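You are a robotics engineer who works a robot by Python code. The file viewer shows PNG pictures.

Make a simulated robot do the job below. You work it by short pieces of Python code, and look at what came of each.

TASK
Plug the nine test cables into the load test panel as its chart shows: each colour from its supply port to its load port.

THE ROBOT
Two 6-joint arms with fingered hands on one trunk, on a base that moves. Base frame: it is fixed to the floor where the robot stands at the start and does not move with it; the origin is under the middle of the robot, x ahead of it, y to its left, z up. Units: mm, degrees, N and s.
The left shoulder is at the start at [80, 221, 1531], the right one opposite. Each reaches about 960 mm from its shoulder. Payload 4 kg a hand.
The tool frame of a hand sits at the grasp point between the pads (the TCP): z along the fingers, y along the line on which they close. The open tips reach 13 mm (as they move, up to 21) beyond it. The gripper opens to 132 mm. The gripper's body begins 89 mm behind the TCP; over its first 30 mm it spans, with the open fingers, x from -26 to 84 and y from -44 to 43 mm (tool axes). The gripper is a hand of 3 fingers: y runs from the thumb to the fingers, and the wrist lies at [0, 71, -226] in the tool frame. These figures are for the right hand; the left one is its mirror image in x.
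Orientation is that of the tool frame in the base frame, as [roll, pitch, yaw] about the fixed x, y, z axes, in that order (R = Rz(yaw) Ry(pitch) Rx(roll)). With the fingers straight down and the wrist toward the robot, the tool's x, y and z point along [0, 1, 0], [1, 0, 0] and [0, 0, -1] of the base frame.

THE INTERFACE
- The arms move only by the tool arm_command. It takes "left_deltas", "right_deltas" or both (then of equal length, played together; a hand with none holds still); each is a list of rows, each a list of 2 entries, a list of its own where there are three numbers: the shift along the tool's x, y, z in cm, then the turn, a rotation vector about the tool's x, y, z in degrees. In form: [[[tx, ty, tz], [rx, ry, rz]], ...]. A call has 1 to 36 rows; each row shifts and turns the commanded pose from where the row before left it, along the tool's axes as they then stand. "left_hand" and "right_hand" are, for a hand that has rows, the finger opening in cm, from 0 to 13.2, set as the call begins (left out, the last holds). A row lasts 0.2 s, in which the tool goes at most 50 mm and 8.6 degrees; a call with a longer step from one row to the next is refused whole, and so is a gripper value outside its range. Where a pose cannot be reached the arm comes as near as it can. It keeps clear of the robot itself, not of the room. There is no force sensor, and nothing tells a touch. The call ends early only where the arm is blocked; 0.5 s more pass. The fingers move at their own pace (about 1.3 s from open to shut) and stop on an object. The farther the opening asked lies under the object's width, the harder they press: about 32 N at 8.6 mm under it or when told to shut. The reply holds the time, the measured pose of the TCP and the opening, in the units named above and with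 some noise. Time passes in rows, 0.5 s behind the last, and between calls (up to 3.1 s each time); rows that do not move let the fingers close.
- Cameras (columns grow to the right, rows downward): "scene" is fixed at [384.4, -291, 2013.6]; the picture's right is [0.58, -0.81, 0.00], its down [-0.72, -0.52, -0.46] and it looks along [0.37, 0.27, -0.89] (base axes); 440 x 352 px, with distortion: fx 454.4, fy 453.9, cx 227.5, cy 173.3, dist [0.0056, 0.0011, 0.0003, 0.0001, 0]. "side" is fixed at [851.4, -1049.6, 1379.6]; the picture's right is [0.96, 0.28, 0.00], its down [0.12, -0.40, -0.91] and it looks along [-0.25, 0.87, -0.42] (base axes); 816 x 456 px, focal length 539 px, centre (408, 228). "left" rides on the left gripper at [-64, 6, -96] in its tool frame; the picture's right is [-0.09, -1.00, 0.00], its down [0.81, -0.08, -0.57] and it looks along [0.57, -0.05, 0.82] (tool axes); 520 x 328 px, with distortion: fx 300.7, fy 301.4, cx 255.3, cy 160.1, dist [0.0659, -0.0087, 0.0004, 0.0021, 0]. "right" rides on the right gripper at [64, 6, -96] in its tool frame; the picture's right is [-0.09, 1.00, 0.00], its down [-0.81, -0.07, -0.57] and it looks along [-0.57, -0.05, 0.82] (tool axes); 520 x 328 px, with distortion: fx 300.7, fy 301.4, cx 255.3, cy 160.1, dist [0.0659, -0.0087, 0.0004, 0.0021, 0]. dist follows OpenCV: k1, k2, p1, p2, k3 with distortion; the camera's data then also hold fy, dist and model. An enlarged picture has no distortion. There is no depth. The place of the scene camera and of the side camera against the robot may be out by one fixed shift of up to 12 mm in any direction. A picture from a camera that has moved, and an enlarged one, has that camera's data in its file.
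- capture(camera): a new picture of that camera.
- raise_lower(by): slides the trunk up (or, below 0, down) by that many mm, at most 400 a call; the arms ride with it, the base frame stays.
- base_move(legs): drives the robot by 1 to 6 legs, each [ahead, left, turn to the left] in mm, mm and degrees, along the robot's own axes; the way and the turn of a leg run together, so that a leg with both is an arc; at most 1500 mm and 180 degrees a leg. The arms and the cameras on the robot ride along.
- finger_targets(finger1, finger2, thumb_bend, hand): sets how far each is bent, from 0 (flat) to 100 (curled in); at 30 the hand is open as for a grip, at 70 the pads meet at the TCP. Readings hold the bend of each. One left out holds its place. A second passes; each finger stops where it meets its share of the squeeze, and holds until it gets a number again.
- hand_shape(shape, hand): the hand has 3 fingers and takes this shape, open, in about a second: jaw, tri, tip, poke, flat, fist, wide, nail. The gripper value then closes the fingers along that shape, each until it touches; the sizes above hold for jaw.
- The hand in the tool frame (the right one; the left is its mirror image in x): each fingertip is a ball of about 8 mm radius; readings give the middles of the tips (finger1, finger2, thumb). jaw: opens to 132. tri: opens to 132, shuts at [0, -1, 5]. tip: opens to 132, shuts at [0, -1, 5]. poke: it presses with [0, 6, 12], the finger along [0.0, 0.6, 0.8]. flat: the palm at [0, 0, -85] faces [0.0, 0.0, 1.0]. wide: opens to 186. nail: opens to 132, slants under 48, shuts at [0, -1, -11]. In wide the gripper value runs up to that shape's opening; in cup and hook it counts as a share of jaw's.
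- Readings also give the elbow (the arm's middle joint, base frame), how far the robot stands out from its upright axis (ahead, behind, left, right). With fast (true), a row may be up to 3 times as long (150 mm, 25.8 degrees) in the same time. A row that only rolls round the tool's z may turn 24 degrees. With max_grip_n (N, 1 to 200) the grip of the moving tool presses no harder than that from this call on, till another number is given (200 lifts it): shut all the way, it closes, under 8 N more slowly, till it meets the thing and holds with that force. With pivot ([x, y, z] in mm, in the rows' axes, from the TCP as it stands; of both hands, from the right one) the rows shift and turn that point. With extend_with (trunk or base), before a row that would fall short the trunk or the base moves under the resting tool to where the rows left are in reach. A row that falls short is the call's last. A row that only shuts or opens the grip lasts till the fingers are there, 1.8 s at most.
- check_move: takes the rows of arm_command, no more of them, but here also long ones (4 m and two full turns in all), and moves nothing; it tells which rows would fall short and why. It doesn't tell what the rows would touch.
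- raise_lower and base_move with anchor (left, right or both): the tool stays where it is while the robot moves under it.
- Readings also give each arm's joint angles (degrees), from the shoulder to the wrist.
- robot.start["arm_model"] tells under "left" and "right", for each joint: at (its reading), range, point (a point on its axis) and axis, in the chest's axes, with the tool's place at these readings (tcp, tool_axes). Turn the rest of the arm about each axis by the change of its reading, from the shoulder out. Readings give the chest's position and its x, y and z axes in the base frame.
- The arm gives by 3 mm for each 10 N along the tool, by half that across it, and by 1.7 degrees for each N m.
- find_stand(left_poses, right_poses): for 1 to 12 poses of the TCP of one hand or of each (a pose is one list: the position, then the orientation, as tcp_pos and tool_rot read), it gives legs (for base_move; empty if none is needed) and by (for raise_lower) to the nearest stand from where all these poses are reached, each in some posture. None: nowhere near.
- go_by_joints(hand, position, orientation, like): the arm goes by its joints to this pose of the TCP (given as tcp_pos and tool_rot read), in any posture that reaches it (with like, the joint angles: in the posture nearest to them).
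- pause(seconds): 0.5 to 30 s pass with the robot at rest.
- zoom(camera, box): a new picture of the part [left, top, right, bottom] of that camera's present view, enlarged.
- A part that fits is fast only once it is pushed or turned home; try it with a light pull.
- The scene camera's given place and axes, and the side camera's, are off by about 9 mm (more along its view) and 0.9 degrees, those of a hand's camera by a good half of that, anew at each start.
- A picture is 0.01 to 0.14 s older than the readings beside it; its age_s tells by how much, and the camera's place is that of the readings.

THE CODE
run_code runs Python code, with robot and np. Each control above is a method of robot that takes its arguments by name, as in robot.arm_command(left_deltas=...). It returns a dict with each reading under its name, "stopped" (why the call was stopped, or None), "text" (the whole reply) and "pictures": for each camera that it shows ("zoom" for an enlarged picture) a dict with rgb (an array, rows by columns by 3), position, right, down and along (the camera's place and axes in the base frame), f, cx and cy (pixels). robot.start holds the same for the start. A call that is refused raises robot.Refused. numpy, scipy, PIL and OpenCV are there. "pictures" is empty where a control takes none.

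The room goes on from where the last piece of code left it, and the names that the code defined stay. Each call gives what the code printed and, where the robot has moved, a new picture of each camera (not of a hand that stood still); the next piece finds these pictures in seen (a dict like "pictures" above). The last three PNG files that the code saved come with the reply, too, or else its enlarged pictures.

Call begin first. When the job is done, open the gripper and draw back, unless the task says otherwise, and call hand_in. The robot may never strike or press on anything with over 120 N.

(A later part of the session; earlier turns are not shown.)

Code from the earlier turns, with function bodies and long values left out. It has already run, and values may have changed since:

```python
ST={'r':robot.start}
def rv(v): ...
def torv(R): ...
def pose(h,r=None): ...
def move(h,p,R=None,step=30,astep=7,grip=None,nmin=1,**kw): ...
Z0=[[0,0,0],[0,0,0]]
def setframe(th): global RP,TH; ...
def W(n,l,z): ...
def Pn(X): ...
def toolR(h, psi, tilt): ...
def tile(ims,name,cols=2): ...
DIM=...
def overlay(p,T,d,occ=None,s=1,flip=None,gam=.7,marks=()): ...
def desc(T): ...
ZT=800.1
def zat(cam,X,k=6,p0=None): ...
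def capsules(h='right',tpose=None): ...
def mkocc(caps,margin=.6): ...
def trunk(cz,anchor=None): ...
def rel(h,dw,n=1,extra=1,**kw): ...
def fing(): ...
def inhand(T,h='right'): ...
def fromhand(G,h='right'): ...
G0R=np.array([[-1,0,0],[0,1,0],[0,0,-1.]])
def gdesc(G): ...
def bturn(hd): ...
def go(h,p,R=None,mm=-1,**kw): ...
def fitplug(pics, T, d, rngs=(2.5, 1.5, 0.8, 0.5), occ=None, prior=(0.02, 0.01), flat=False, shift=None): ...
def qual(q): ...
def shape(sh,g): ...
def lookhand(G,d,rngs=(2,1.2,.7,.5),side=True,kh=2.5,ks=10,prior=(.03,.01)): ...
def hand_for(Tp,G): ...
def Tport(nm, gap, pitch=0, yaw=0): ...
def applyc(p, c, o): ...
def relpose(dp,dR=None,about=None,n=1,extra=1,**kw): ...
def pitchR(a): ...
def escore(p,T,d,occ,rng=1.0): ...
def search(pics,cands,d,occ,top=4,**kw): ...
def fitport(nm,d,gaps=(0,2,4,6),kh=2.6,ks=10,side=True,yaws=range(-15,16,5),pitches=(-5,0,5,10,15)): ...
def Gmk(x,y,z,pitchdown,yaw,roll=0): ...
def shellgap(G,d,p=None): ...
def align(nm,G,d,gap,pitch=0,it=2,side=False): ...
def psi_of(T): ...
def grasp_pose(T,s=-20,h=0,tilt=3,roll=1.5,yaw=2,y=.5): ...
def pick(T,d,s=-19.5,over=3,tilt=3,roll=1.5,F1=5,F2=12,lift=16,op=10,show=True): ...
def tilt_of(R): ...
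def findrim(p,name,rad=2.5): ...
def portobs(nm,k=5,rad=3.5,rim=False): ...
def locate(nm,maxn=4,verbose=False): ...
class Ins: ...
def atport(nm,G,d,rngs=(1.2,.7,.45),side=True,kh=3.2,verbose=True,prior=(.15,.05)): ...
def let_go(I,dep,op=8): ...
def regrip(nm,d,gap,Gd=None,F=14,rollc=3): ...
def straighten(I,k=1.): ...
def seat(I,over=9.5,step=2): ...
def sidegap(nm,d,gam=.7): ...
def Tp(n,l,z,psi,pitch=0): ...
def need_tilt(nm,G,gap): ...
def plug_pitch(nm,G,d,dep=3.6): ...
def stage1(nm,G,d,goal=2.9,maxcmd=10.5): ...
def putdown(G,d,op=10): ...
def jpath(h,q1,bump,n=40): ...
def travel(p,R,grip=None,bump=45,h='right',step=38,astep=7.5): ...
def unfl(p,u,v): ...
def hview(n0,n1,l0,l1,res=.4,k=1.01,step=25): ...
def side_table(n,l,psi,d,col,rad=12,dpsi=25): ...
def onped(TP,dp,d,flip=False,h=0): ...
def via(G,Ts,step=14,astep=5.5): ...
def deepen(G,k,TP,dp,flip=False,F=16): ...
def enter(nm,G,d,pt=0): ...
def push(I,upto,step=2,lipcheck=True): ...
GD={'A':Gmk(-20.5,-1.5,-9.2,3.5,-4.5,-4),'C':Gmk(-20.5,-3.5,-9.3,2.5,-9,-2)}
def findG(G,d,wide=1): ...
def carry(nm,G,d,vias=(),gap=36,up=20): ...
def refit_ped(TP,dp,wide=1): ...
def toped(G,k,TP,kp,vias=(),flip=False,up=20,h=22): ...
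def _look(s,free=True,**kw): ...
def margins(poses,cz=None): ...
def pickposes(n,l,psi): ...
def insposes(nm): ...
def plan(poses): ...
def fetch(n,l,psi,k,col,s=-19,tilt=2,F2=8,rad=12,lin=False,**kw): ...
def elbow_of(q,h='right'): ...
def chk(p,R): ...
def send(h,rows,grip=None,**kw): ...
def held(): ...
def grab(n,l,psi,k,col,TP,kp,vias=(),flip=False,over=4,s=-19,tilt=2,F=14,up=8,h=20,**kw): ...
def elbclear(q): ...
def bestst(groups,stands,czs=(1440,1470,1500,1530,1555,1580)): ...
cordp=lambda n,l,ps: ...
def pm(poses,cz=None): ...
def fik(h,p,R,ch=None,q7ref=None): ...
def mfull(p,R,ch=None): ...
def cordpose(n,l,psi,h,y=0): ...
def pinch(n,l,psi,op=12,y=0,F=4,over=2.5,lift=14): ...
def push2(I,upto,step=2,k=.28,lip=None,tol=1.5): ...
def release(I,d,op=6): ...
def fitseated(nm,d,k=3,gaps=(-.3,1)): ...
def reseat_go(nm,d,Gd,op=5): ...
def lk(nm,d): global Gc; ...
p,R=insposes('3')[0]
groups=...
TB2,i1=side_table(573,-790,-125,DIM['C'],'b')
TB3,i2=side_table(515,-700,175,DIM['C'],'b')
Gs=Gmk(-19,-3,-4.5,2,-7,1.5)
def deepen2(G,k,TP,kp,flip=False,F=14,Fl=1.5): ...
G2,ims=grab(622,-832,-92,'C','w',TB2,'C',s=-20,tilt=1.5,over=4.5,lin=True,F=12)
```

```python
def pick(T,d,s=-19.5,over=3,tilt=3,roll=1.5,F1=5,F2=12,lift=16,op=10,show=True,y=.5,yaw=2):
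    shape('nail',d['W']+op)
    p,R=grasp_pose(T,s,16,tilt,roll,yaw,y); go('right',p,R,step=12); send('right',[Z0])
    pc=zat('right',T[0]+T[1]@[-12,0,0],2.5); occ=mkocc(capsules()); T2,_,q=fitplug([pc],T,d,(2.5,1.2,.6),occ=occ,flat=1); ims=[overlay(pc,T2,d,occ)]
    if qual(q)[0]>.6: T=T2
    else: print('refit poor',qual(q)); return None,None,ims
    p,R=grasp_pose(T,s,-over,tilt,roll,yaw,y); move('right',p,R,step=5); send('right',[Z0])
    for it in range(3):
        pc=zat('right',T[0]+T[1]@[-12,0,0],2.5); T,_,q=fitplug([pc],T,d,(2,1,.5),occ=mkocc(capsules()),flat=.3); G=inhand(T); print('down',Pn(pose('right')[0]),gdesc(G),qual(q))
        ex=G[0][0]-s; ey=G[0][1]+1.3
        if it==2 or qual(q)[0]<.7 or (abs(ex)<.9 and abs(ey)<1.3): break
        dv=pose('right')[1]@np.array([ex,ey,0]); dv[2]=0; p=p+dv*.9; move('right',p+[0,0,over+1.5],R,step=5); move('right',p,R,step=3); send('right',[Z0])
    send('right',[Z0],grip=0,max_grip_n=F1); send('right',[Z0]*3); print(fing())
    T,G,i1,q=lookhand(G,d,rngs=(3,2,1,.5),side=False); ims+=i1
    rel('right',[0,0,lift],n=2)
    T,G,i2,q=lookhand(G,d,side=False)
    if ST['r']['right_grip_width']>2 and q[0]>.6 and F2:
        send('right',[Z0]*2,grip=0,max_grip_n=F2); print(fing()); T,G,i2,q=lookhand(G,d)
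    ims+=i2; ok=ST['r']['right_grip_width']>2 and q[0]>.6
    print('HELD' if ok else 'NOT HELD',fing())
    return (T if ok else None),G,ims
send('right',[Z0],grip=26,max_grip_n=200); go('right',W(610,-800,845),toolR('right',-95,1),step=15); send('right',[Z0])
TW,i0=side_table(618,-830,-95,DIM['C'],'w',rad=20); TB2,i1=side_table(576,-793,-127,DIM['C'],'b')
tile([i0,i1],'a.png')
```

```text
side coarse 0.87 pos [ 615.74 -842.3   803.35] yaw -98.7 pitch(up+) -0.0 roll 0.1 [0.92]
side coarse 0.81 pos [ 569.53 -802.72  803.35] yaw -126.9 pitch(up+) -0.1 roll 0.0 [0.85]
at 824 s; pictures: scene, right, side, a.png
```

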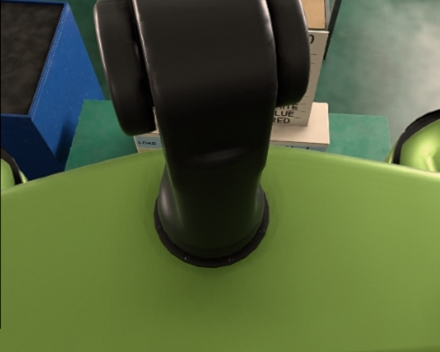

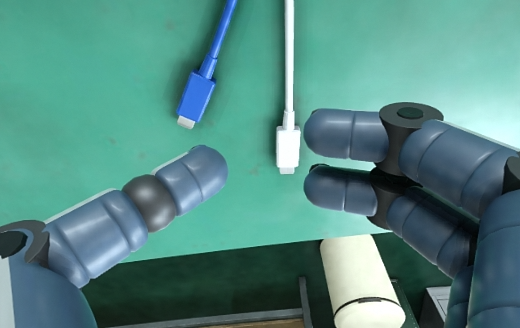

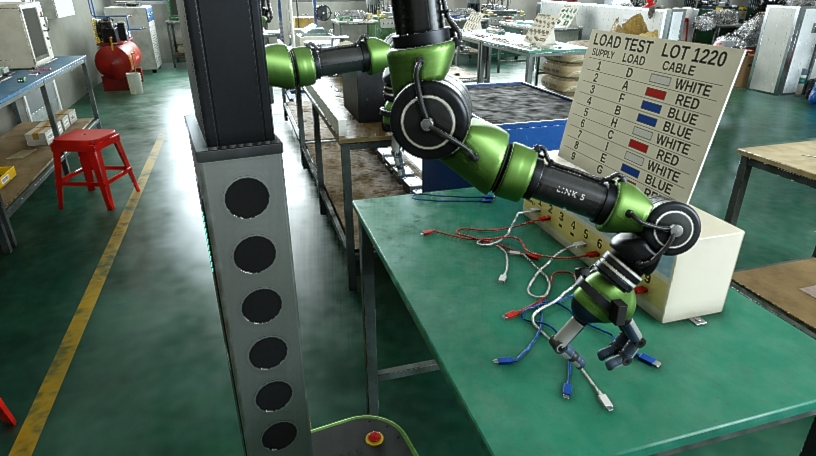

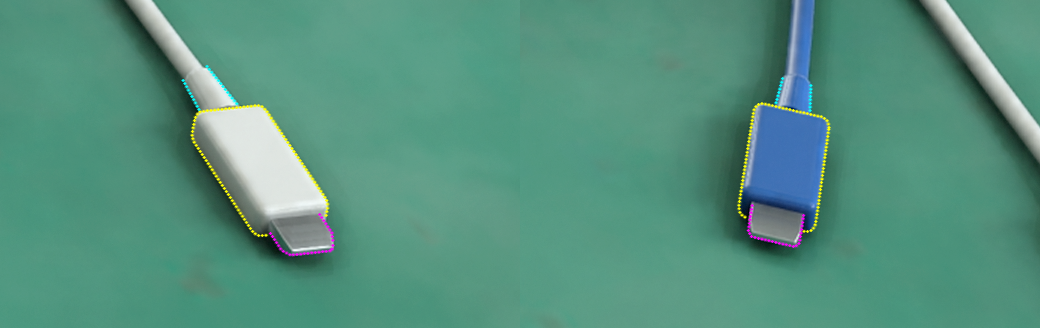

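```python
def cen(T):
    c=Pn(T[0]+T[1]@[-12,0,0]); return c[0],c[1],psi_of(T)
G2,ims=grab(*cen(TW),'C','w',TB2,'C',s=-18.5,tilt=1.5,over=4.5,lin=True,F=12,yaw=5)
tile(ims,'a.png')
```

```text
coarse 0.95 pos [ 614.8  -842.2   803.34] yaw -98.8 pitch(up+) -0.0 roll 0.0 [1.0]
down [ 619.51 -824.54  797.8 ] inhand [-18.34  -2.72  -4.96] rot(roll,pitch,yaw in plug axes) [ 1.52  1.69 -5.11] [1.0]
down [ 618.95 -824.67  797.4 ] inhand [-18.35  -1.7   -5.53] rot(roll,pitch,yaw in plug axes) [ 1.03  1.2  -5.14] [1.0]
w 10.1 tips [[12.0, 9.3, -11.7], [-12.0, 10.2, -10.9], [-0.2, -13.6, -14.2]]
t833.6 pos [ 611.74 -841.61  803.8 ] yaw -103.5 pitch(up+) -0.6 roll 0.3 | inhand [-18.34  -4.49  -6.97] rot(roll,pitch,yaw in plug axes) [ 1.39  1.8  -9.71] sh [0. 0. 0.] [1.0]
t834.6 pos [ 611.18 -839.32  815.34] yaw -103.5 pitch(up+) 2.2 roll 0.8 | inhand [-18.38  -4.32  -6.64] rot(roll,pitch,yaw in plug axes) [ 1.57 -1.21 -9.8 ] sh [0. 0. 0.] [0.94]
HELD w 8.3 tips [[12.0, 10.1, -10.1], [-12.0, 10.2, -10.9], [-0.2, -13.7, -13.0]]
inhand [-18.48  -4.35  -6.53] rot(roll,pitch,yaw in plug axes) [ 1.79 -1.58 -9.82] [0.94] w 8.2 tips [[12.0, 10.1, -10.1], [-12.0, 10.2, -10.9], [-0.2, -13.7, -13.0]]
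ped pos [ 577.68 -802.68  803.35] yaw -122.1 pitch(up+) -0.0 roll 0.0 moved [-4.9  6.5 -0. ] [0.22] (12, 30)
inhand [-18.21  -4.31  -7.07] rot(roll,pitch,yaw in plug axes) [-2.42  6.05 -8.29] [0.98] w 8.9 tips [[12.6, 9.2, -13.1], [-12.0, 10.2, -10.9], [0.3, -13.8, -12.7]]
inhand [-19.96  -3.    -5.31] rot(roll,pitch,yaw in plug axes) [-43.04   0.19  -5.26] [0.67] w 4.9 tips [[12.0, 8.2, -10.4], [-12.2, 9.2, -9.4], [-0.4, -10.7, -14.9]]
at 846 s; pictures: scene, right, side, a.png
```

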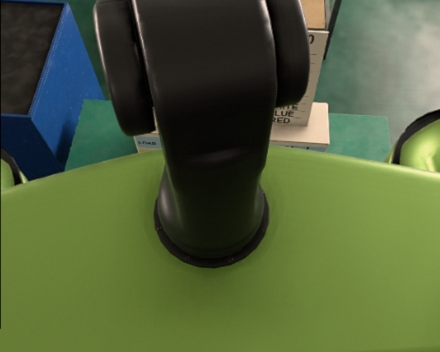

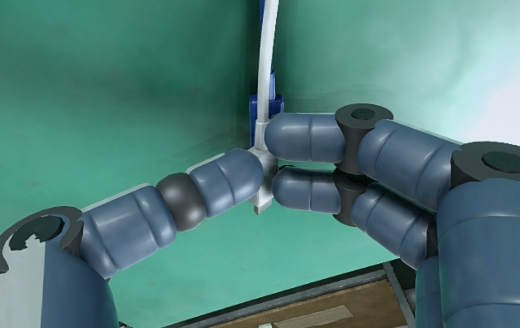

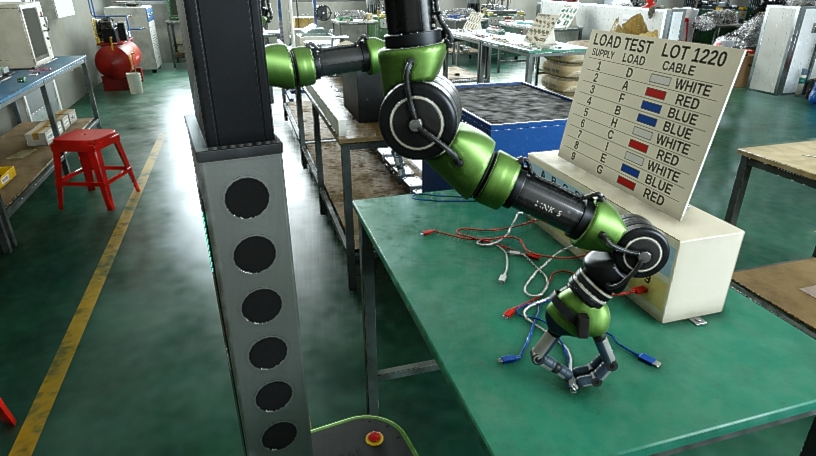

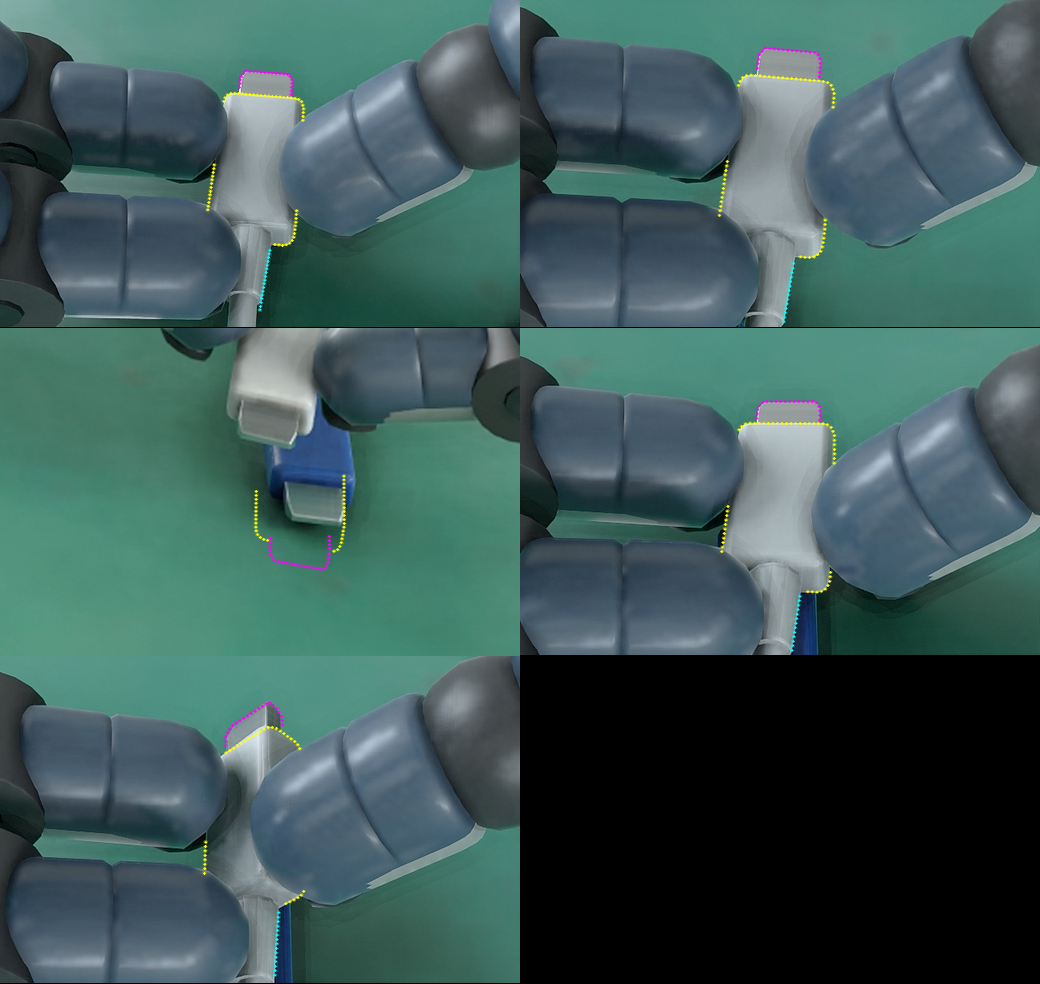

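```python
send('right',[Z0],grip=0,max_grip_n=5)
Gl=Gmk(-19.5,-3,-5.3,0,-5,0)
via(Gl,[Tp(610,-828,826,-112),Tp(612,-830,809,-110)],step=10); send('right',[Z0]*2,grip=24,max_grip_n=200); rel('right',[0,0,35],n=3)
TW,i0=side_table(616,-819,-110,DIM['C'],'w',rad=20); TB2,i1=side_table(584,-785,-122,DIM['C'],'b',rad=20)
tile([i0,i1],'a.png')
```

```text
side coarse 0.88 pos [ 612.58 -830.78  803.35] yaw -105.6 pitch(up+) 0.0 roll 0.0 [0.88]
side coarse 0.79 pos [ 587.83 -803.96  803.35] yaw -121.1 pitch(up+) -0.1 roll 0.0 [0.9]
at 852 s; pictures: scene, right, side, a.png
```

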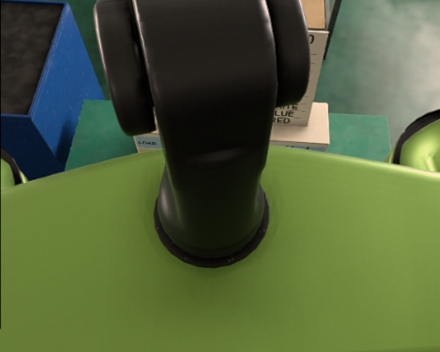

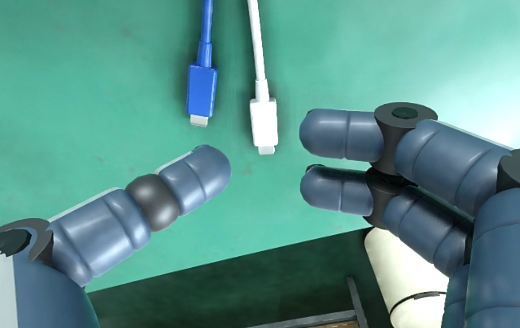

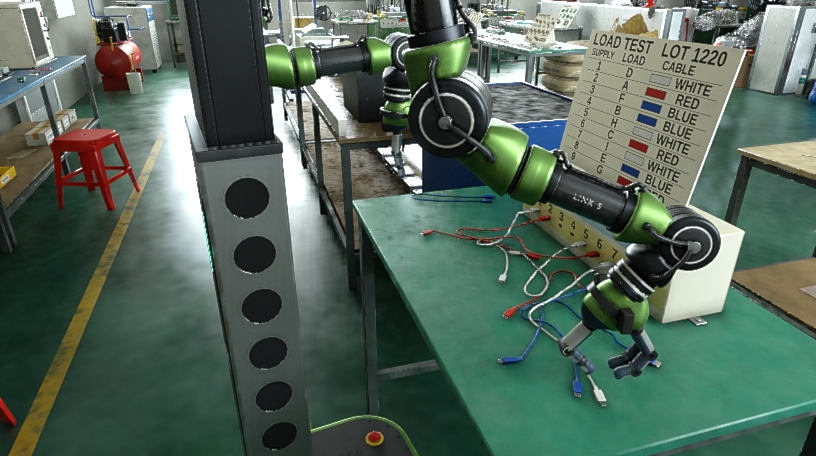

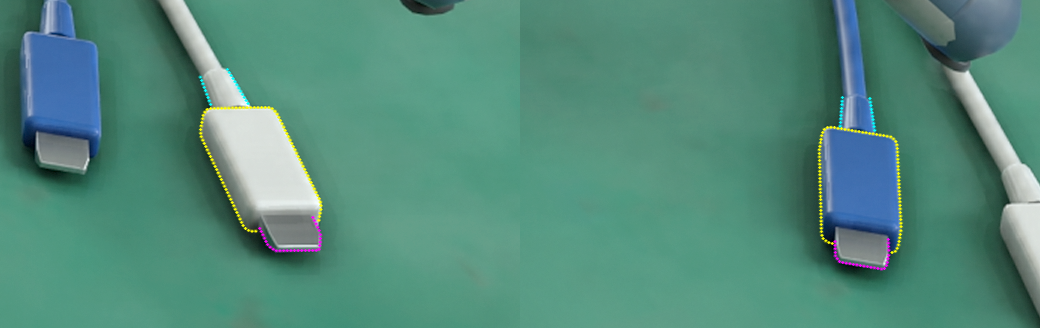

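```python
def refit_ped(TP,dp,wide=1):
    X=TP[0]+TP[1]@[-12,0,0]; ps=zat('side',X,10); tp,tR=pose('right'); occ=mkocc(capsules()+[(tp+tR@[-24,-3,-6],tp+tR@[14,0,-6],8.5)])
    best=None
    for g in ((-4,-2,0,2,4),(-12,-10,-8,-6,-4,-2,0,2,4,6,8,10,12)):
        c=[(X+TP[1]@[a,b,0]+TP[1]@rv([0,0,k])@[12,0,0],TP[1]@rv([0,0,k])) for a in g for b in g for k in(-8,0,8)]
        T,_,q=search([ps],c,dp,occ,top=6,flat=1); sc=qual(q)[0]*min(1,q[0][0][1]/40)
        if best is None or sc>best[0]: best=(sc,T,q)
        if sc>.8: break
    sc,T,q=best; print('ped',desc(T),'moved',(TP[1].T@(T[0]-TP[0])).round(1),qual(q),q[0][0]); ST['pedq']=sc
    return T,overlay(ps,T,dp,occ)[64:392,148:668]
def toped(G,k,TP,kp,vias=(),flip=False,up=20,h=22):
    rel('right',[0,0,up],n=2); via(G,list(vias)+[onped(TP,DIM[kp],DIM[k],flip,h=h)]); send('right',[Z0])
    G,q,i1=findG(G,DIM[k],.7); TP2,ip=refit_ped(TP,DIM[kp])
    if ST['pedq']<.7 and held(): rel('right',[0,0,14],n=2); TP2,ip=refit_ped(TP,DIM[kp])
    return G,TP2,[i1,ip]
GD['C']=Gmk(-20.5,-3.5,-10.5,5.5,-8,-5)
def deepen2(G,k,TP,kp,flip=False,F=14,Fl=1.5,back=.3):
    d,dp=DIM[k],DIM[kp]; go('right',*hand_for(onped(TP,dp,d,flip,h=5),G),step=6); send('right',[Z0])
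    go('right',*hand_for(onped(TP,dp,d,flip,h=-.8),G),step=3); send('right',[Z0]*2,grip=0,max_grip_n=Fl)
    g=GD[k]; w=torv(G0R.T@g[1]); Gd=Gmk(G[0][0]-back,G[0][1],g[0][2],w[1],torv(G0R.T@G[1])[2],w[0])
    go('right',*hand_for(onped(TP,dp,d,flip,h=-.8),Gd),step=1.5,astep=1.5); send('right',[Z0])
    G1,q,i0=findG(Gd,d,1)
    if q>.7 and G1[0][2]>g[0][2]+1.0:
        rel('right',[0,0,-min(1.5,G1[0][2]-g[0][2])],n=2); G1,q,i0=findG(G1,d,1)
    send('right',[Z0]*2,grip=0,max_grip_n=5); rel('right',[0,0,16],n=3)
    G2,q2,i1=findG(G1 if q>.7 else Gd,d,1)
    if q2>.7 and G2[0][2]<-7.8: send('right',[Z0]*2,grip=0,max_grip_n=F); G2,q2,i1=findG(G2,d,1)
    else: print('SHALLOW, kept light')
    return G2,q2,[i0,i1]
def grab(n,l,psi,k,col,TP,kp,vias=(),flip=False,over=4,s=-19,tilt=2,F=14,up=8,h=20,back=.3,**kw):
    T,G,ims=fetch(n,l,psi,k,col,s=s,tilt=tilt,F2=0,over=over,**kw); ST['G']=G
    if T is None: return None,ims
    G,TP2,i2=toped(G,k,TP,kp,vias=vias,flip=flip,up=up,h=h); ims=ims[-1:]+i2; ST['G']=G; ST['TP']=TP2
    if not held(): print('LOST before pedestal'); return None,ims
    if ST['pedq']<.7: print('PEDESTAL unsure'); return None,ims
    G2,q,i3=deepen2(G,k,TP2,kp,flip=flip,F=F,back=back); ims+=i3; ST['G']=G2
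    if not held() or q<.6: print('LOST/poor after deepen'); return None,ims
    return G2,ims
G2,ims=grab(*cen(TW),'C','w',TB2,'C',s=-18.5,tilt=1.5,over=4.5,lin=True,F=11,yaw=5,op=8,y=1,up=5,back=1.2)
tile(ims,'a.png')
```

```text
coarse 0.96 pos [ 613.06 -829.17  803.36] yaw -105.7 pitch(up+) 0.0 roll -0.0 [1.0]
down [ 618.67 -811.61  796.5 ] inhand [-19.16  -2.69  -6.  ] rot(roll,pitch,yaw in plug axes) [ 1.36  1.99 -5.08] [1.0]
down [ 617.18 -811.73  797.5 ] inhand [-19.17  -2.08  -5.27] rot(roll,pitch,yaw in plug axes) [ 1.47  1.73 -4.6 ] [1.0]
w 10.5 tips [[11.8, 9.7, -11.9], [-11.4, 10.9, -11.6], [-0.2, -12.9, -14.5]]
t861.0 pos [ 610.37 -830.39  803.37] yaw -108.9 pitch(up+) -0.9 roll 0.7 | inhand [-17.87  -3.37  -7.08] rot(roll,pitch,yaw in plug axes) [ 1.8   2.66 -7.87] sh [0. 0. 0.] [1.0]
t862.0 pos [ 609.54 -830.28  812.89] yaw -109.1 pitch(up+) 1.7 roll 1.6 | inhand [-17.99  -3.36  -5.99] rot(roll,pitch,yaw in plug axes) [ 2.52 -0.05 -8.09] sh [0. 0. 0.] [0.92]
HELD w 7.4 tips [[12.2, 9.7, -11.3], [-12.1, 10.9, -10.8], [0.1, -13.4, -13.1]]
inhand [-18.05  -3.58  -5.74] rot(roll,pitch,yaw in plug axes) [ 2.46 -0.03 -8.48] [0.95] w 7.2 tips [[12.2, 9.7, -11.3], [-12.0, 9.4, -11.0], [0.1, -13.4, -13.1]]
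ped pos [ 593.82 -797.54  803.35] yaw -113.7 pitch(up+) 0.0 roll -0.0 moved [-8.6  1.8 -0. ] [0.88] (39, 40)
inhand [-20.67  -4.11  -6.66] rot(roll,pitch,yaw in plug axes) [-27.19  11.53  -4.1 ] [0.47] w 7.9 tips [[11.9, 8.3, -12.8], [-11.3, 10.2, -11.5], [0.6, -13.5, -12.0]]
inhand [-17.43  -3.48 -12.81] rot(roll,pitch,yaw in plug axes) [-28.42 -16.58 -12.2 ] [0.38] w 6.7 tips [[11.8, 10.3, -11.2], [-12.3, 10.3, -10.4], [-0.5, -12.2, -11.1]]
SHALLOW, kept light
LOST/poor after deepen
at 871 s; pictures: scene, right, side, a.png
```

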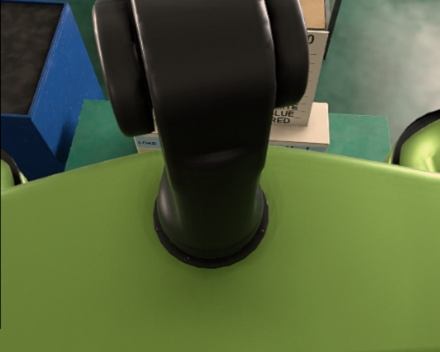

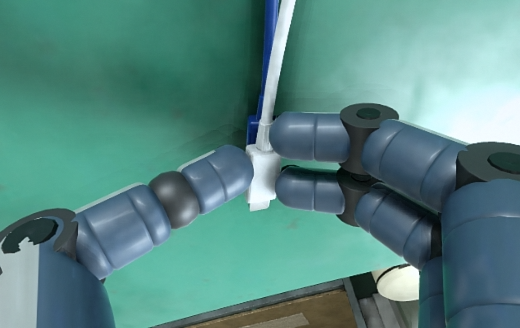

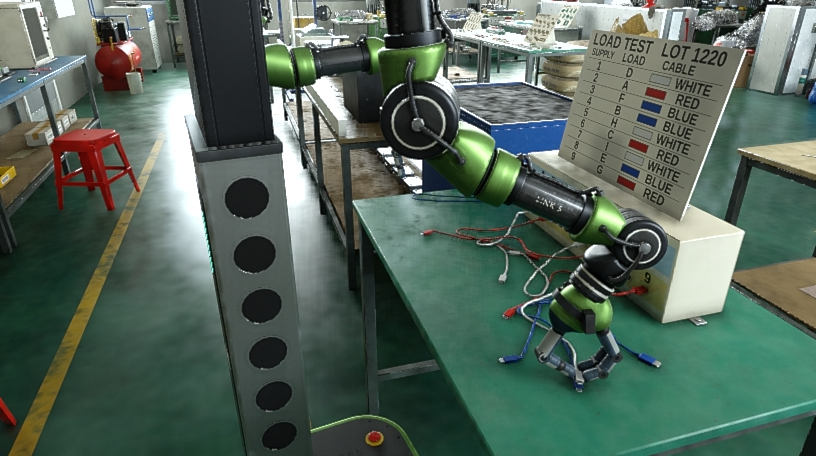

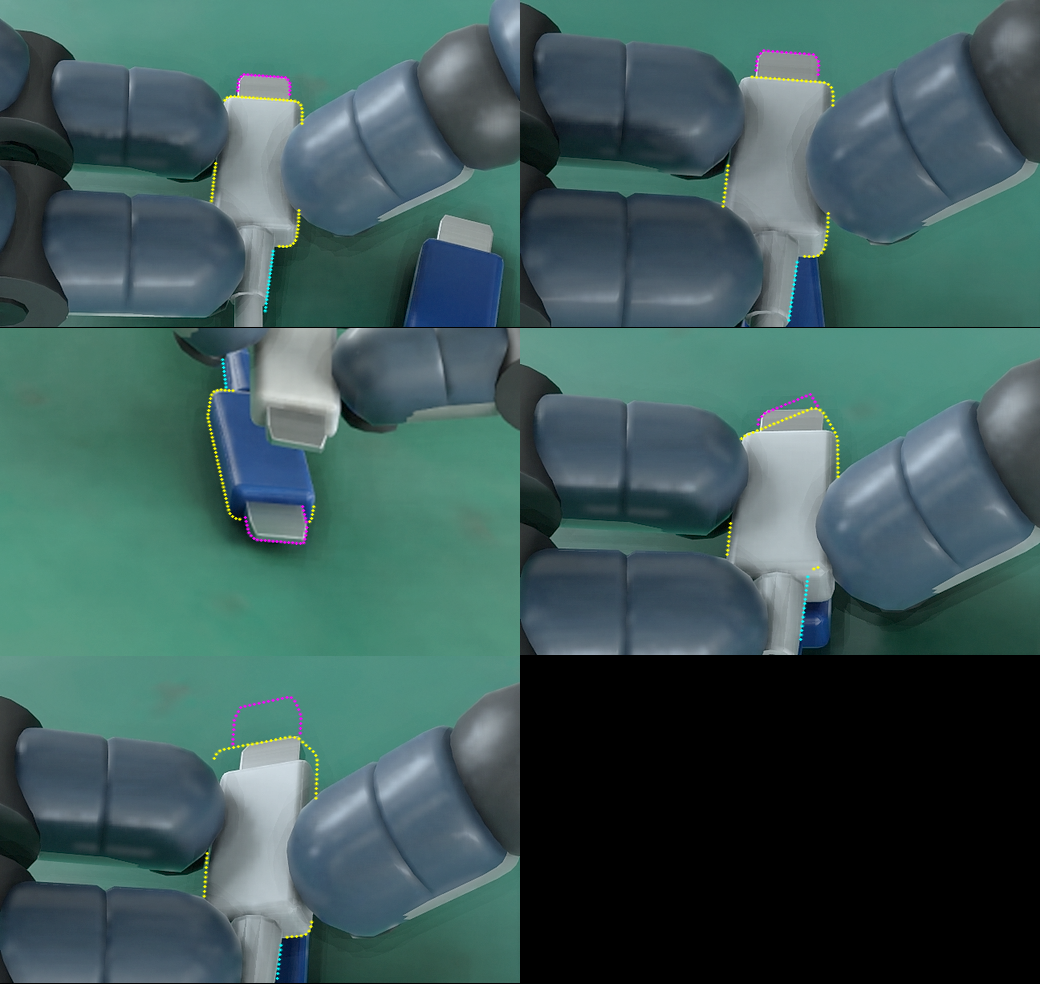

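```python
def findG2(G,d,rolls=(0,-12,-24),pts=(-6,0,6,12),dz=(0,),k=3):
    T=fromhand(G); pc=zat('right',T[0]+T[1]@[-12,0,0],k); occ=mkocc(capsules()); X=T[0]+T[1]@[-14,0,0]; c=[]
    for a in(-2,0,2):
        for b in(-1.5,0,1.5):
            for z in dz:
                for y in(-5,0,5):
                    for r_ in rolls:
                        for pt in pts:
                            R=T[1]@rv([0,0,y])@rv([0,pt,0])@rv([r_,0,0]); c.append((X+T[1]@[a,b,z]+R@[14,0,0],R))
    T,_,q=search([pc],c,d,occ,top=8,prior=(.05,.02)); G=inhand(T); print(gdesc(G),qual(q),fing()); return G,qual(q)[0],overlay(pc,T,d,occ)
G,q,i0=findG2(Gmk(-18.5,-3.5,-5.5,2,-8,0),DIM['C'])
rel('right',[0,0,8],n=2); TP,ip=refit_ped(ST['TP'],DIM['C'])
tile([i0,ip],'a.png')
```

```text
inhand [-18.06  -4.19  -6.72] rot(roll,pitch,yaw in plug axes) [-17.03   2.57  -8.97] [0.93] w 6.7 tips [[11.8, 10.3, -11.2], [-12.3, 10.3, -10.4], [-0.5, -12.2, -11.1]]
ped pos [ 595.38 -795.4   803.35] yaw -113.9 pitch(up+) 0.0 roll -0.0 moved [-2.6  0.6  0. ] [0.9] (43, 43)
at 872 s; pictures: scene, right, side, a.png
```

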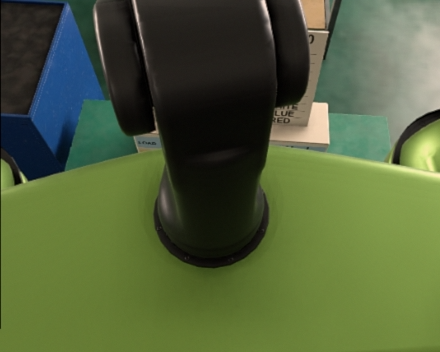

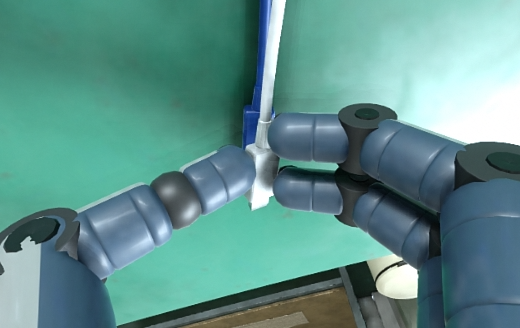

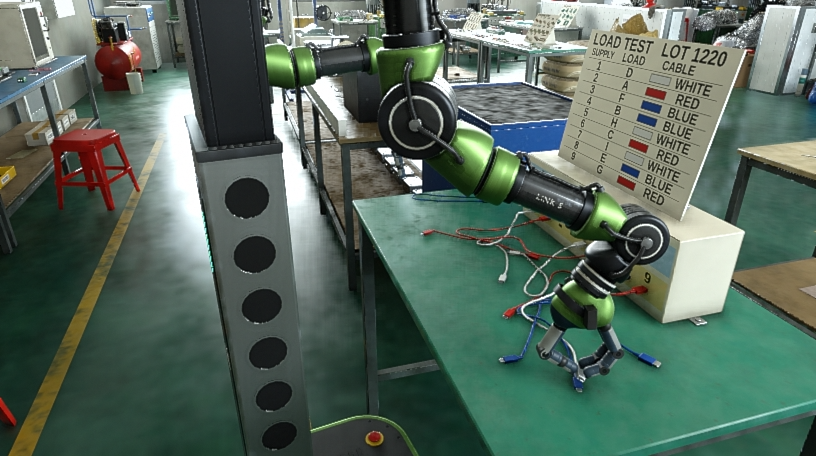

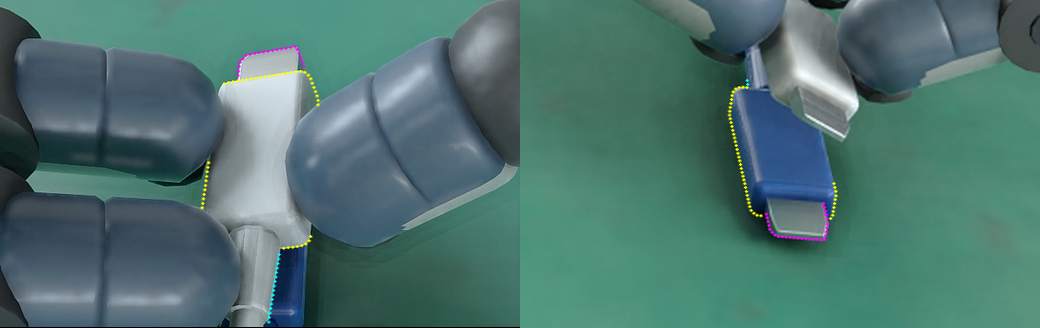

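```python
def rest_on(G,k,TP,kp,flip=False,op=9):
    d,dp=DIM[k],DIM[kp]; w=torv(G0R.T@G[1]); Gl=Gmk(*G[0],w[1],w[2],np.clip(w[0],-7,7))
    go('right',*hand_for(onped(TP,dp,d,flip,h=6),Gl),step=6); send('right',[Z0])
    go('right',*hand_for(onped(TP,dp,d,flip,h=0),Gl),step=3); send('right',[Z0]*2,grip=0,max_grip_n=1.5)
    send('right',[Z0]*3,grip=d['W']+op,max_grip_n=200)
    Tq=onped(TP,dp,d,flip,h=0); G1,q,i0=findG2(inhand(Tq),d,rolls=(0,),pts=(0,),dz=(0,)); T=fromhand(G1); print('rest',desc(T))
    return T,q,[i0,zat('side',Tq[0]+Tq[1]@[-12,0,0],10)['rgb'][64:392,148:668]]
T,q,ims=rest_on(G,'C',TP,'C')
tile(ims,'a.png')
```

```text
inhand [-17.75  -4.96  -5.46] rot(roll,pitch,yaw in plug axes) [ -5.06   6.67 -16.9 ] [0.59] w 21.6 tips [[12.2, 17.7, -11.7], [-11.5, 19.1, -10.8], [0.7, -19.9, -12.1]]
rest pos [ 594.23 -795.63  810.15] yaw -121.5 pitch(up+) -4.6 roll 1.5
at 876 s; pictures: scene, right, side, a.png
```

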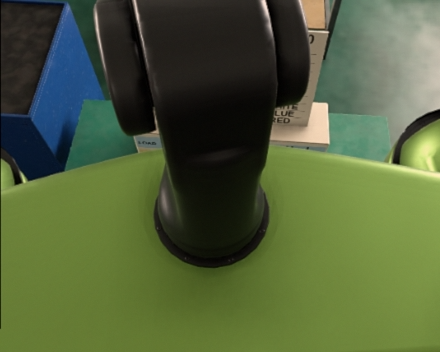

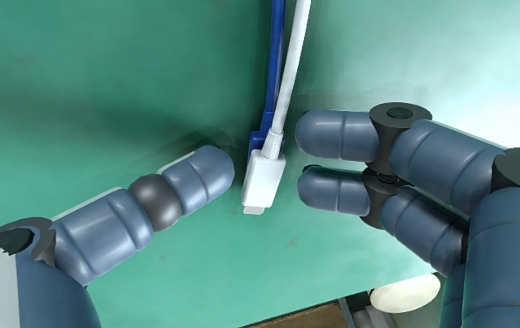

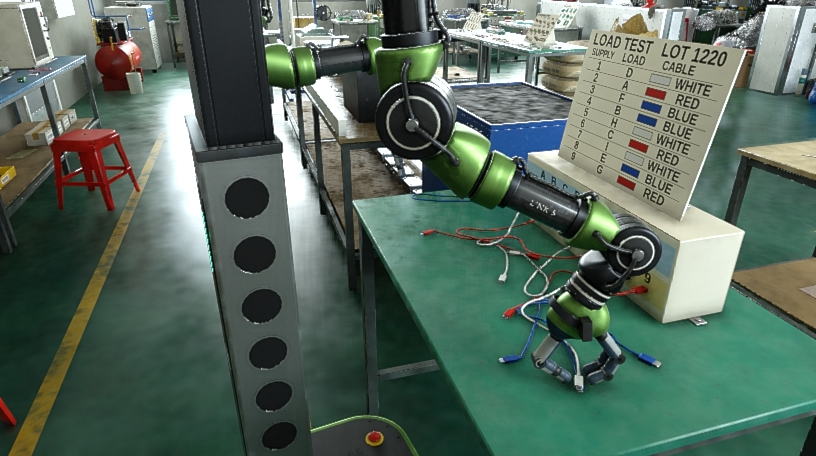

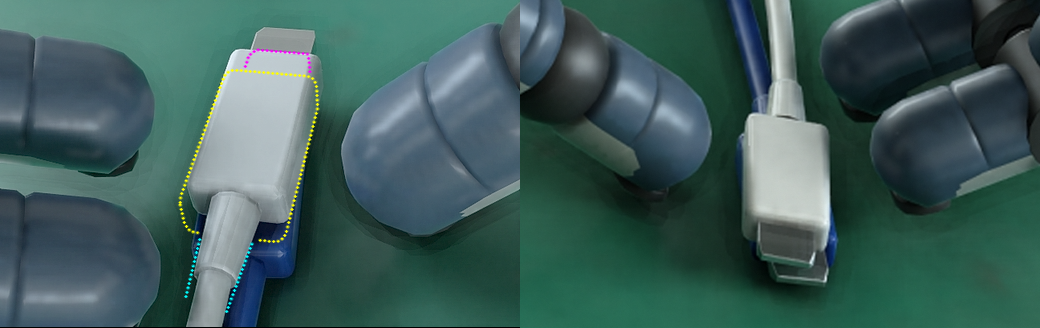

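```python
def fit_on(T,d,zoff,r=6,k=2.6):
    global ZT
    z0=ZT; ZT=z0+zoff
    try:
        X=T[0]+T[1]@[-12,0,0]; X[2]=ZT+d['H']/2; ps=psi_of(T); pc=zat('right',X,k); occ=mkocc(capsules()); c=[]
        for y in (-12,-6,0,6,12):
            R=RP@rv([0,0,ps+y])
            for a in np.arange(-r,r+.1,1.5):
                for b in np.arange(-r/2,r/2+.1,1.5): c.append((X+T[1]@[a,b,0]*[1,1,0]+R@[12,0,0],R))
        T,_,q=search([pc],c,d,occ,top=6,flat=.5)
    finally: ZT=z0
    print('on ped',desc(T),qual(q),gdesc(inhand(T))); return T,qual(q)[0],overlay(pc,T,d,occ)
def regrasp(T,k,kp,Gd=None,F=11):
    d,dp=DIM[k],DIM[kp]; Gd=Gd or GD[k]; T=(T[0],RP@rv([0,0,psi_of(T)]))
    go('right',*hand_for(T,Gd),step=3,astep=3); send('right',[Z0]); T,q,i0=fit_on(T,d,dp['H'],r=3); G=inhand(T)
    e=G[0]-Gd[0]
    if q>.7 and np.abs(e).max()>.9: relpose(pose('right')[1]@e*.9); T,q,i0=fit_on(T,d,dp['H'],r=3); G=inhand(T)
    send('right',[Z0],grip=0,max_grip_n=4); send('right',[Z0]*3); G,q,i1=findG(G,d); rel('right',[0,0,16],n=3); G,q,i2=findG(G,d)
    if q>.7 and G[0][2]<-7.8: send('right',[Z0]*2,grip=0,max_grip_n=F); G,q,i3=findG(G,d)
    else: print('SHALLOW, kept light'); i3=i2
    return G,q,[i0,i1,i2,i3]
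T,q,i0=fit_on(T,DIM['C'],6.5)
print(pm([hand_for((T[0],RP@rv([0,0,psi_of(T)])),Gmk(-20,-2.5,-10.5,5.5,-7,-5))]))
if q>.75:
    G2,q,ims=regrasp(T,'C','C',Gmk(-20,-2.5,-10.5,5.5,-7,-5)); tile([i0]+ims,'a.png')
else: tile([i0],'a.png')
```

```text
on ped pos [ 592.02 -799.27  810.04] yaw -122.7 pitch(up+) -0.0 roll -0.0 [0.88] inhand [-21.82  -6.17  -5.26] rot(roll,pitch,yaw in plug axes) [ -7.25   2.27 -17.76]
[16]
on ped pos [ 593.44 -798.94  809.98] yaw -122.6 pitch(up+) 0.1 roll -0.0 [1.0] inhand [-19.81  -1.4   -7.85] rot(roll,pitch,yaw in plug axes) [-4.64  5.46 -6.92]
on ped pos [ 593.36 -797.79  809.72] yaw -122.7 pitch(up+) -0.3 roll 0.1 [1.0] inhand [-18.98  -2.17  -9.06] rot(roll,pitch,yaw in plug axes) [-4.27  5.72 -6.84]
inhand [-19.79  -3.03 -10.92] rot(roll,pitch,yaw in plug axes) [-4.42  6.24 -7.59] [0.99] w 9.3 tips [[11.8, 11.7, -11.2], [-12.1, 10.4, -10.6], [-0.2, -13.4, -14.2]]
inhand [-19.87  -3.21  -9.83] rot(roll,pitch,yaw in plug axes) [ 0.77  7.14 -7.07] [0.96] w 8.2 tips [[12.0, 10.5, -11.1], [-12.1, 10.4, -10.6], [-0.1, -13.8, -11.4]]
inhand [-19.89  -3.04 -10.24] rot(roll,pitch,yaw in plug axes) [-0.69  7.25 -6.9 ] [0.99] w 7.5 tips [[12.0, 10.5, -11.1], [-12.1, 10.4, -10.6], [0.1, -12.5, -12.7]]
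at 883 s; pictures: scene, right, side, a.png
```

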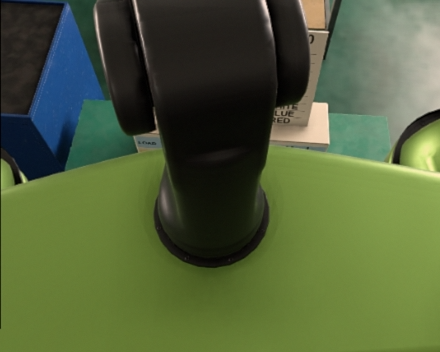

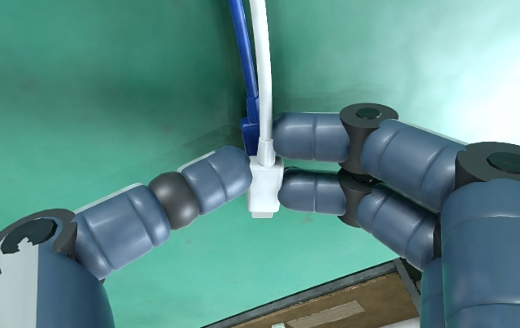

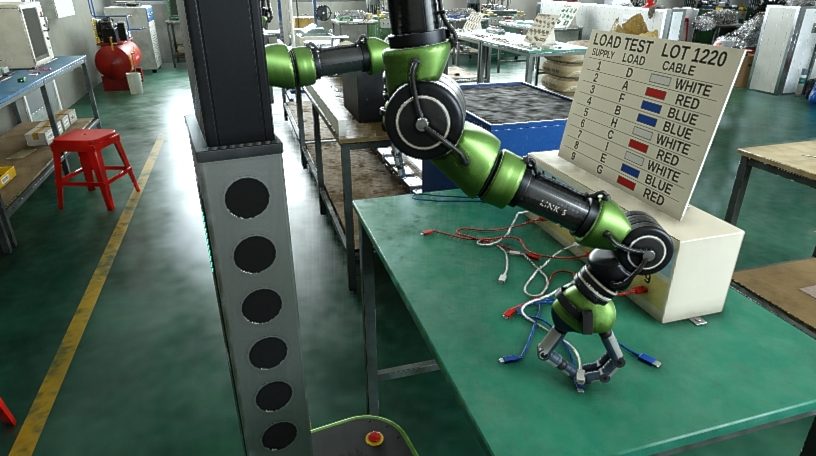

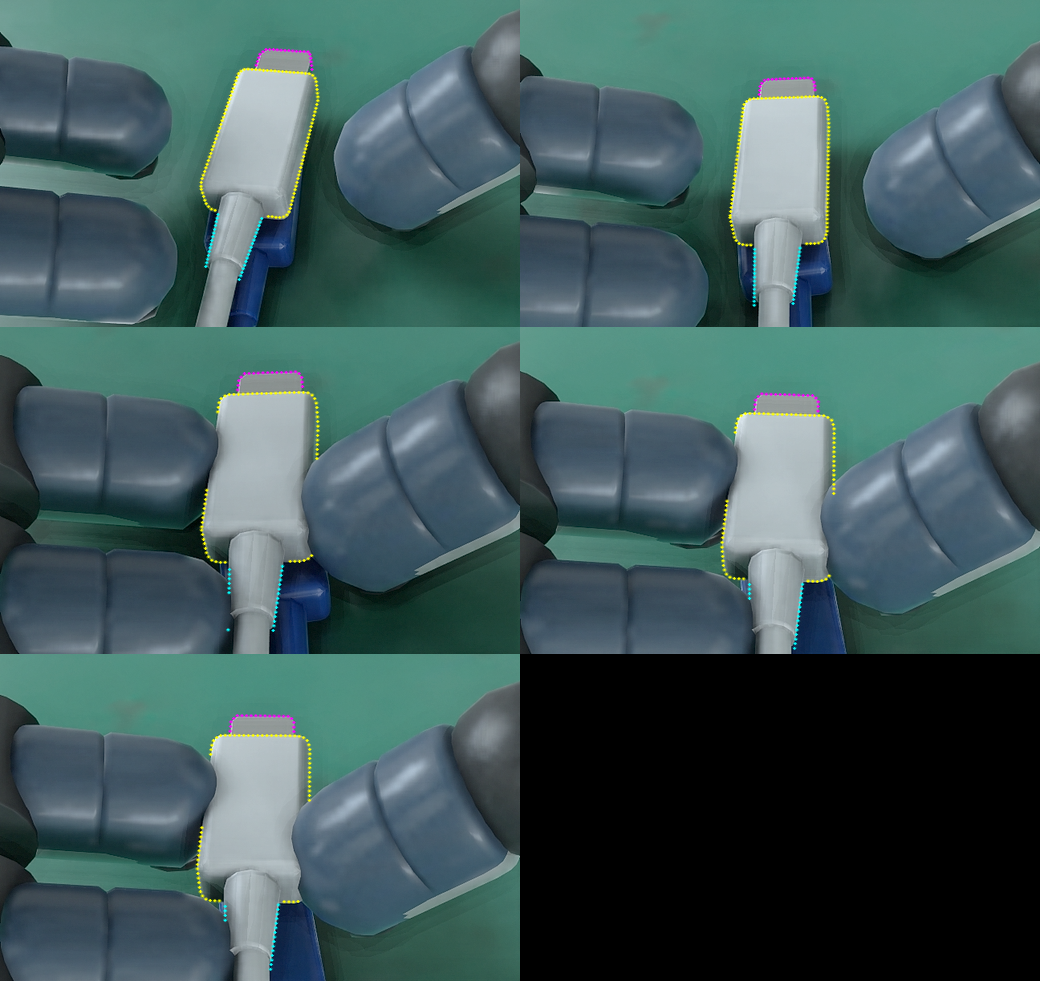

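```python
vias=[Tp(605,-795,835,-100),Tp(635,-785,845,-65),Tp(670,-760,868,-35),Tp(725,-690,905,-15),Tp(772,-640,922,0)]
print(pm([hand_for(v,G2) for v in vias+[Tport('I',36),Tport('I',0)]]))
G,im=carry('I',G2,DIM['C'],vias,up=0)
I=enter('I',G,DIM['C'])
tile([im]+I.ims[-3:],'a.png')
```

```text
[10, 18, 22, 24, 24, 26, 22]
inhand [-20.07  -2.69 -10.07] rot(roll,pitch,yaw in plug axes) [-2.03  8.68 -5.66] [0.94] w 7.2 tips [[11.9, 9.1, -10.6], [-12.1, 10.4, -10.6], [0.1, -12.5, -12.7]]
t893.0 tip-port [-31.     0.04   0.11] ypr [ 1.5 -1.3 -1.2] | G [-20.16  -2.68 -10.02] [-1.7  8.9 -5.6] IH [0.91] w 7.2
t894.1 tip-port [-11.     0.27  -0.1 ] ypr [-0.6  0.6 -0.5] | G [-20.06  -2.73 -10.1 ] [-2.   8.4 -5.8] I [0.96] w 7.2
c-11.4 tip [-11.    0.3  -0.1] ypr [-1.  1. -1.] sh 1.78 G [-20.   -2.7 -10.1] [-2.  8. -6.] 0.94 I
c-7.6 tip [-6.7 -0.3 -0.4] ypr [-1.  1. -1.] sh 9.26 G [-20.1  -2.7 -10.1] [-2.  8. -6.] 0.93 I
c-5.4 tip [-4.8 -1.  -0.8] ypr [-1.  1. -1.] sh 5.62 G [-20.1  -2.7 -10.1] [-2.  8. -6.] 0.96 I
c-2.9 tip [-2.3 -0.5 -0.8] ypr [-1.  2. -0.] sh 5.42 G [-20.2  -2.7 -10.1] [-2.  7. -6.] 0.99 I
tilt 9.1 need 5.2
at 897 s; pictures: scene, right, side, a.png
```

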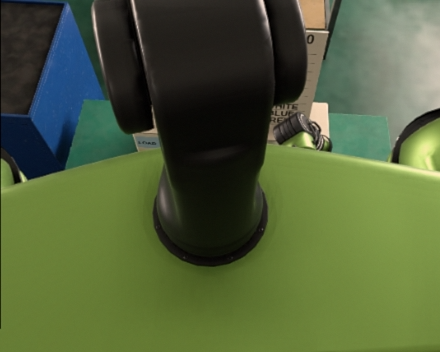

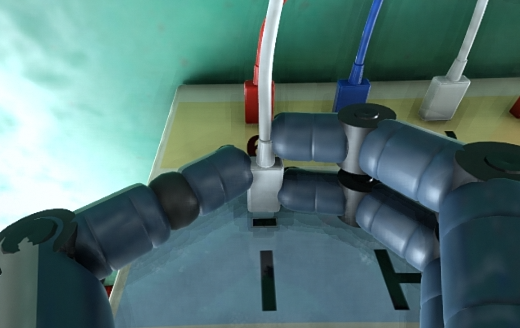

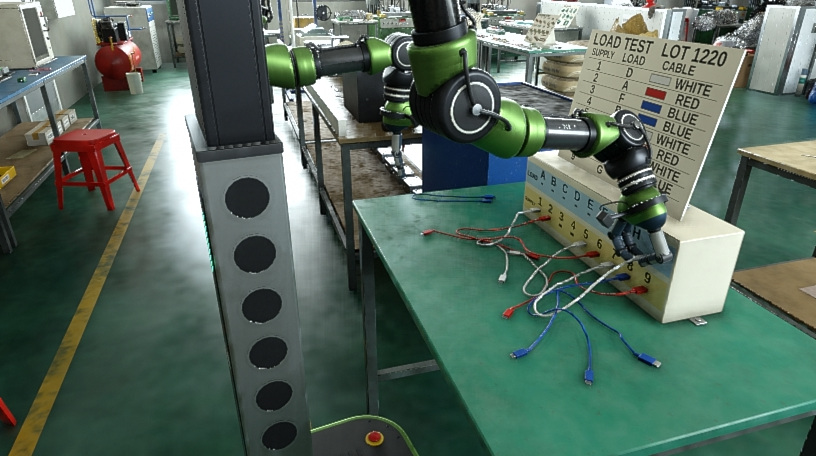

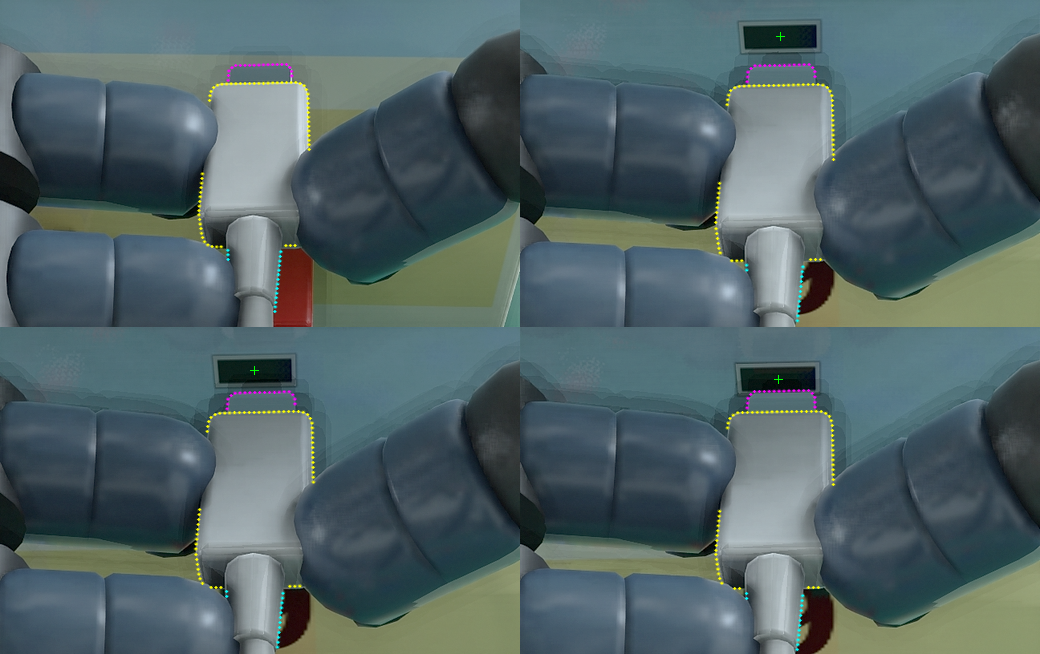

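```python
I.to(-2,.2,.15); I.look()
ok=push2(I,7.5); print(ok)
tile(I.ims[-4:],'a.png')
```

```text
c-1.8 tip [-0.5 -0.3 -0.1] ypr [-1.  2.  0.] sh 5.26 G [-20.3  -2.7 -10. ] [-2.  7. -6.] 0.95 I'
c1.5 tip [ 0.3 -0.1 -0.1] ypr [-1.  2. -0.] sh 5.34 G [-20.3  -2.7 -10.1] [-2.  7. -6.] 0.91 I'
c3.5 tip [ 1.5 -0.  -0.3] ypr [-1.  3. -0.] sh 4.78 G [-20.   -2.7 -10.2] [-2.  6. -6.] 0.92 I'
c5.5 tip [ 1.7 -0.   0.1] ypr [-1.  2. -0.] sh 4.54 G [-19.4  -2.7  -9.9] [-2.  7. -6.] 0.94 I'
c7.5 tip [ 3.4  0.  -0.4] ypr [-1.  1. -0.] sh 3.42 G [-19.1  -2.6  -9.7] [-2.  8. -6.] 0.93 I'
True
at 902 s; pictures: scene, right, side, a.png
```

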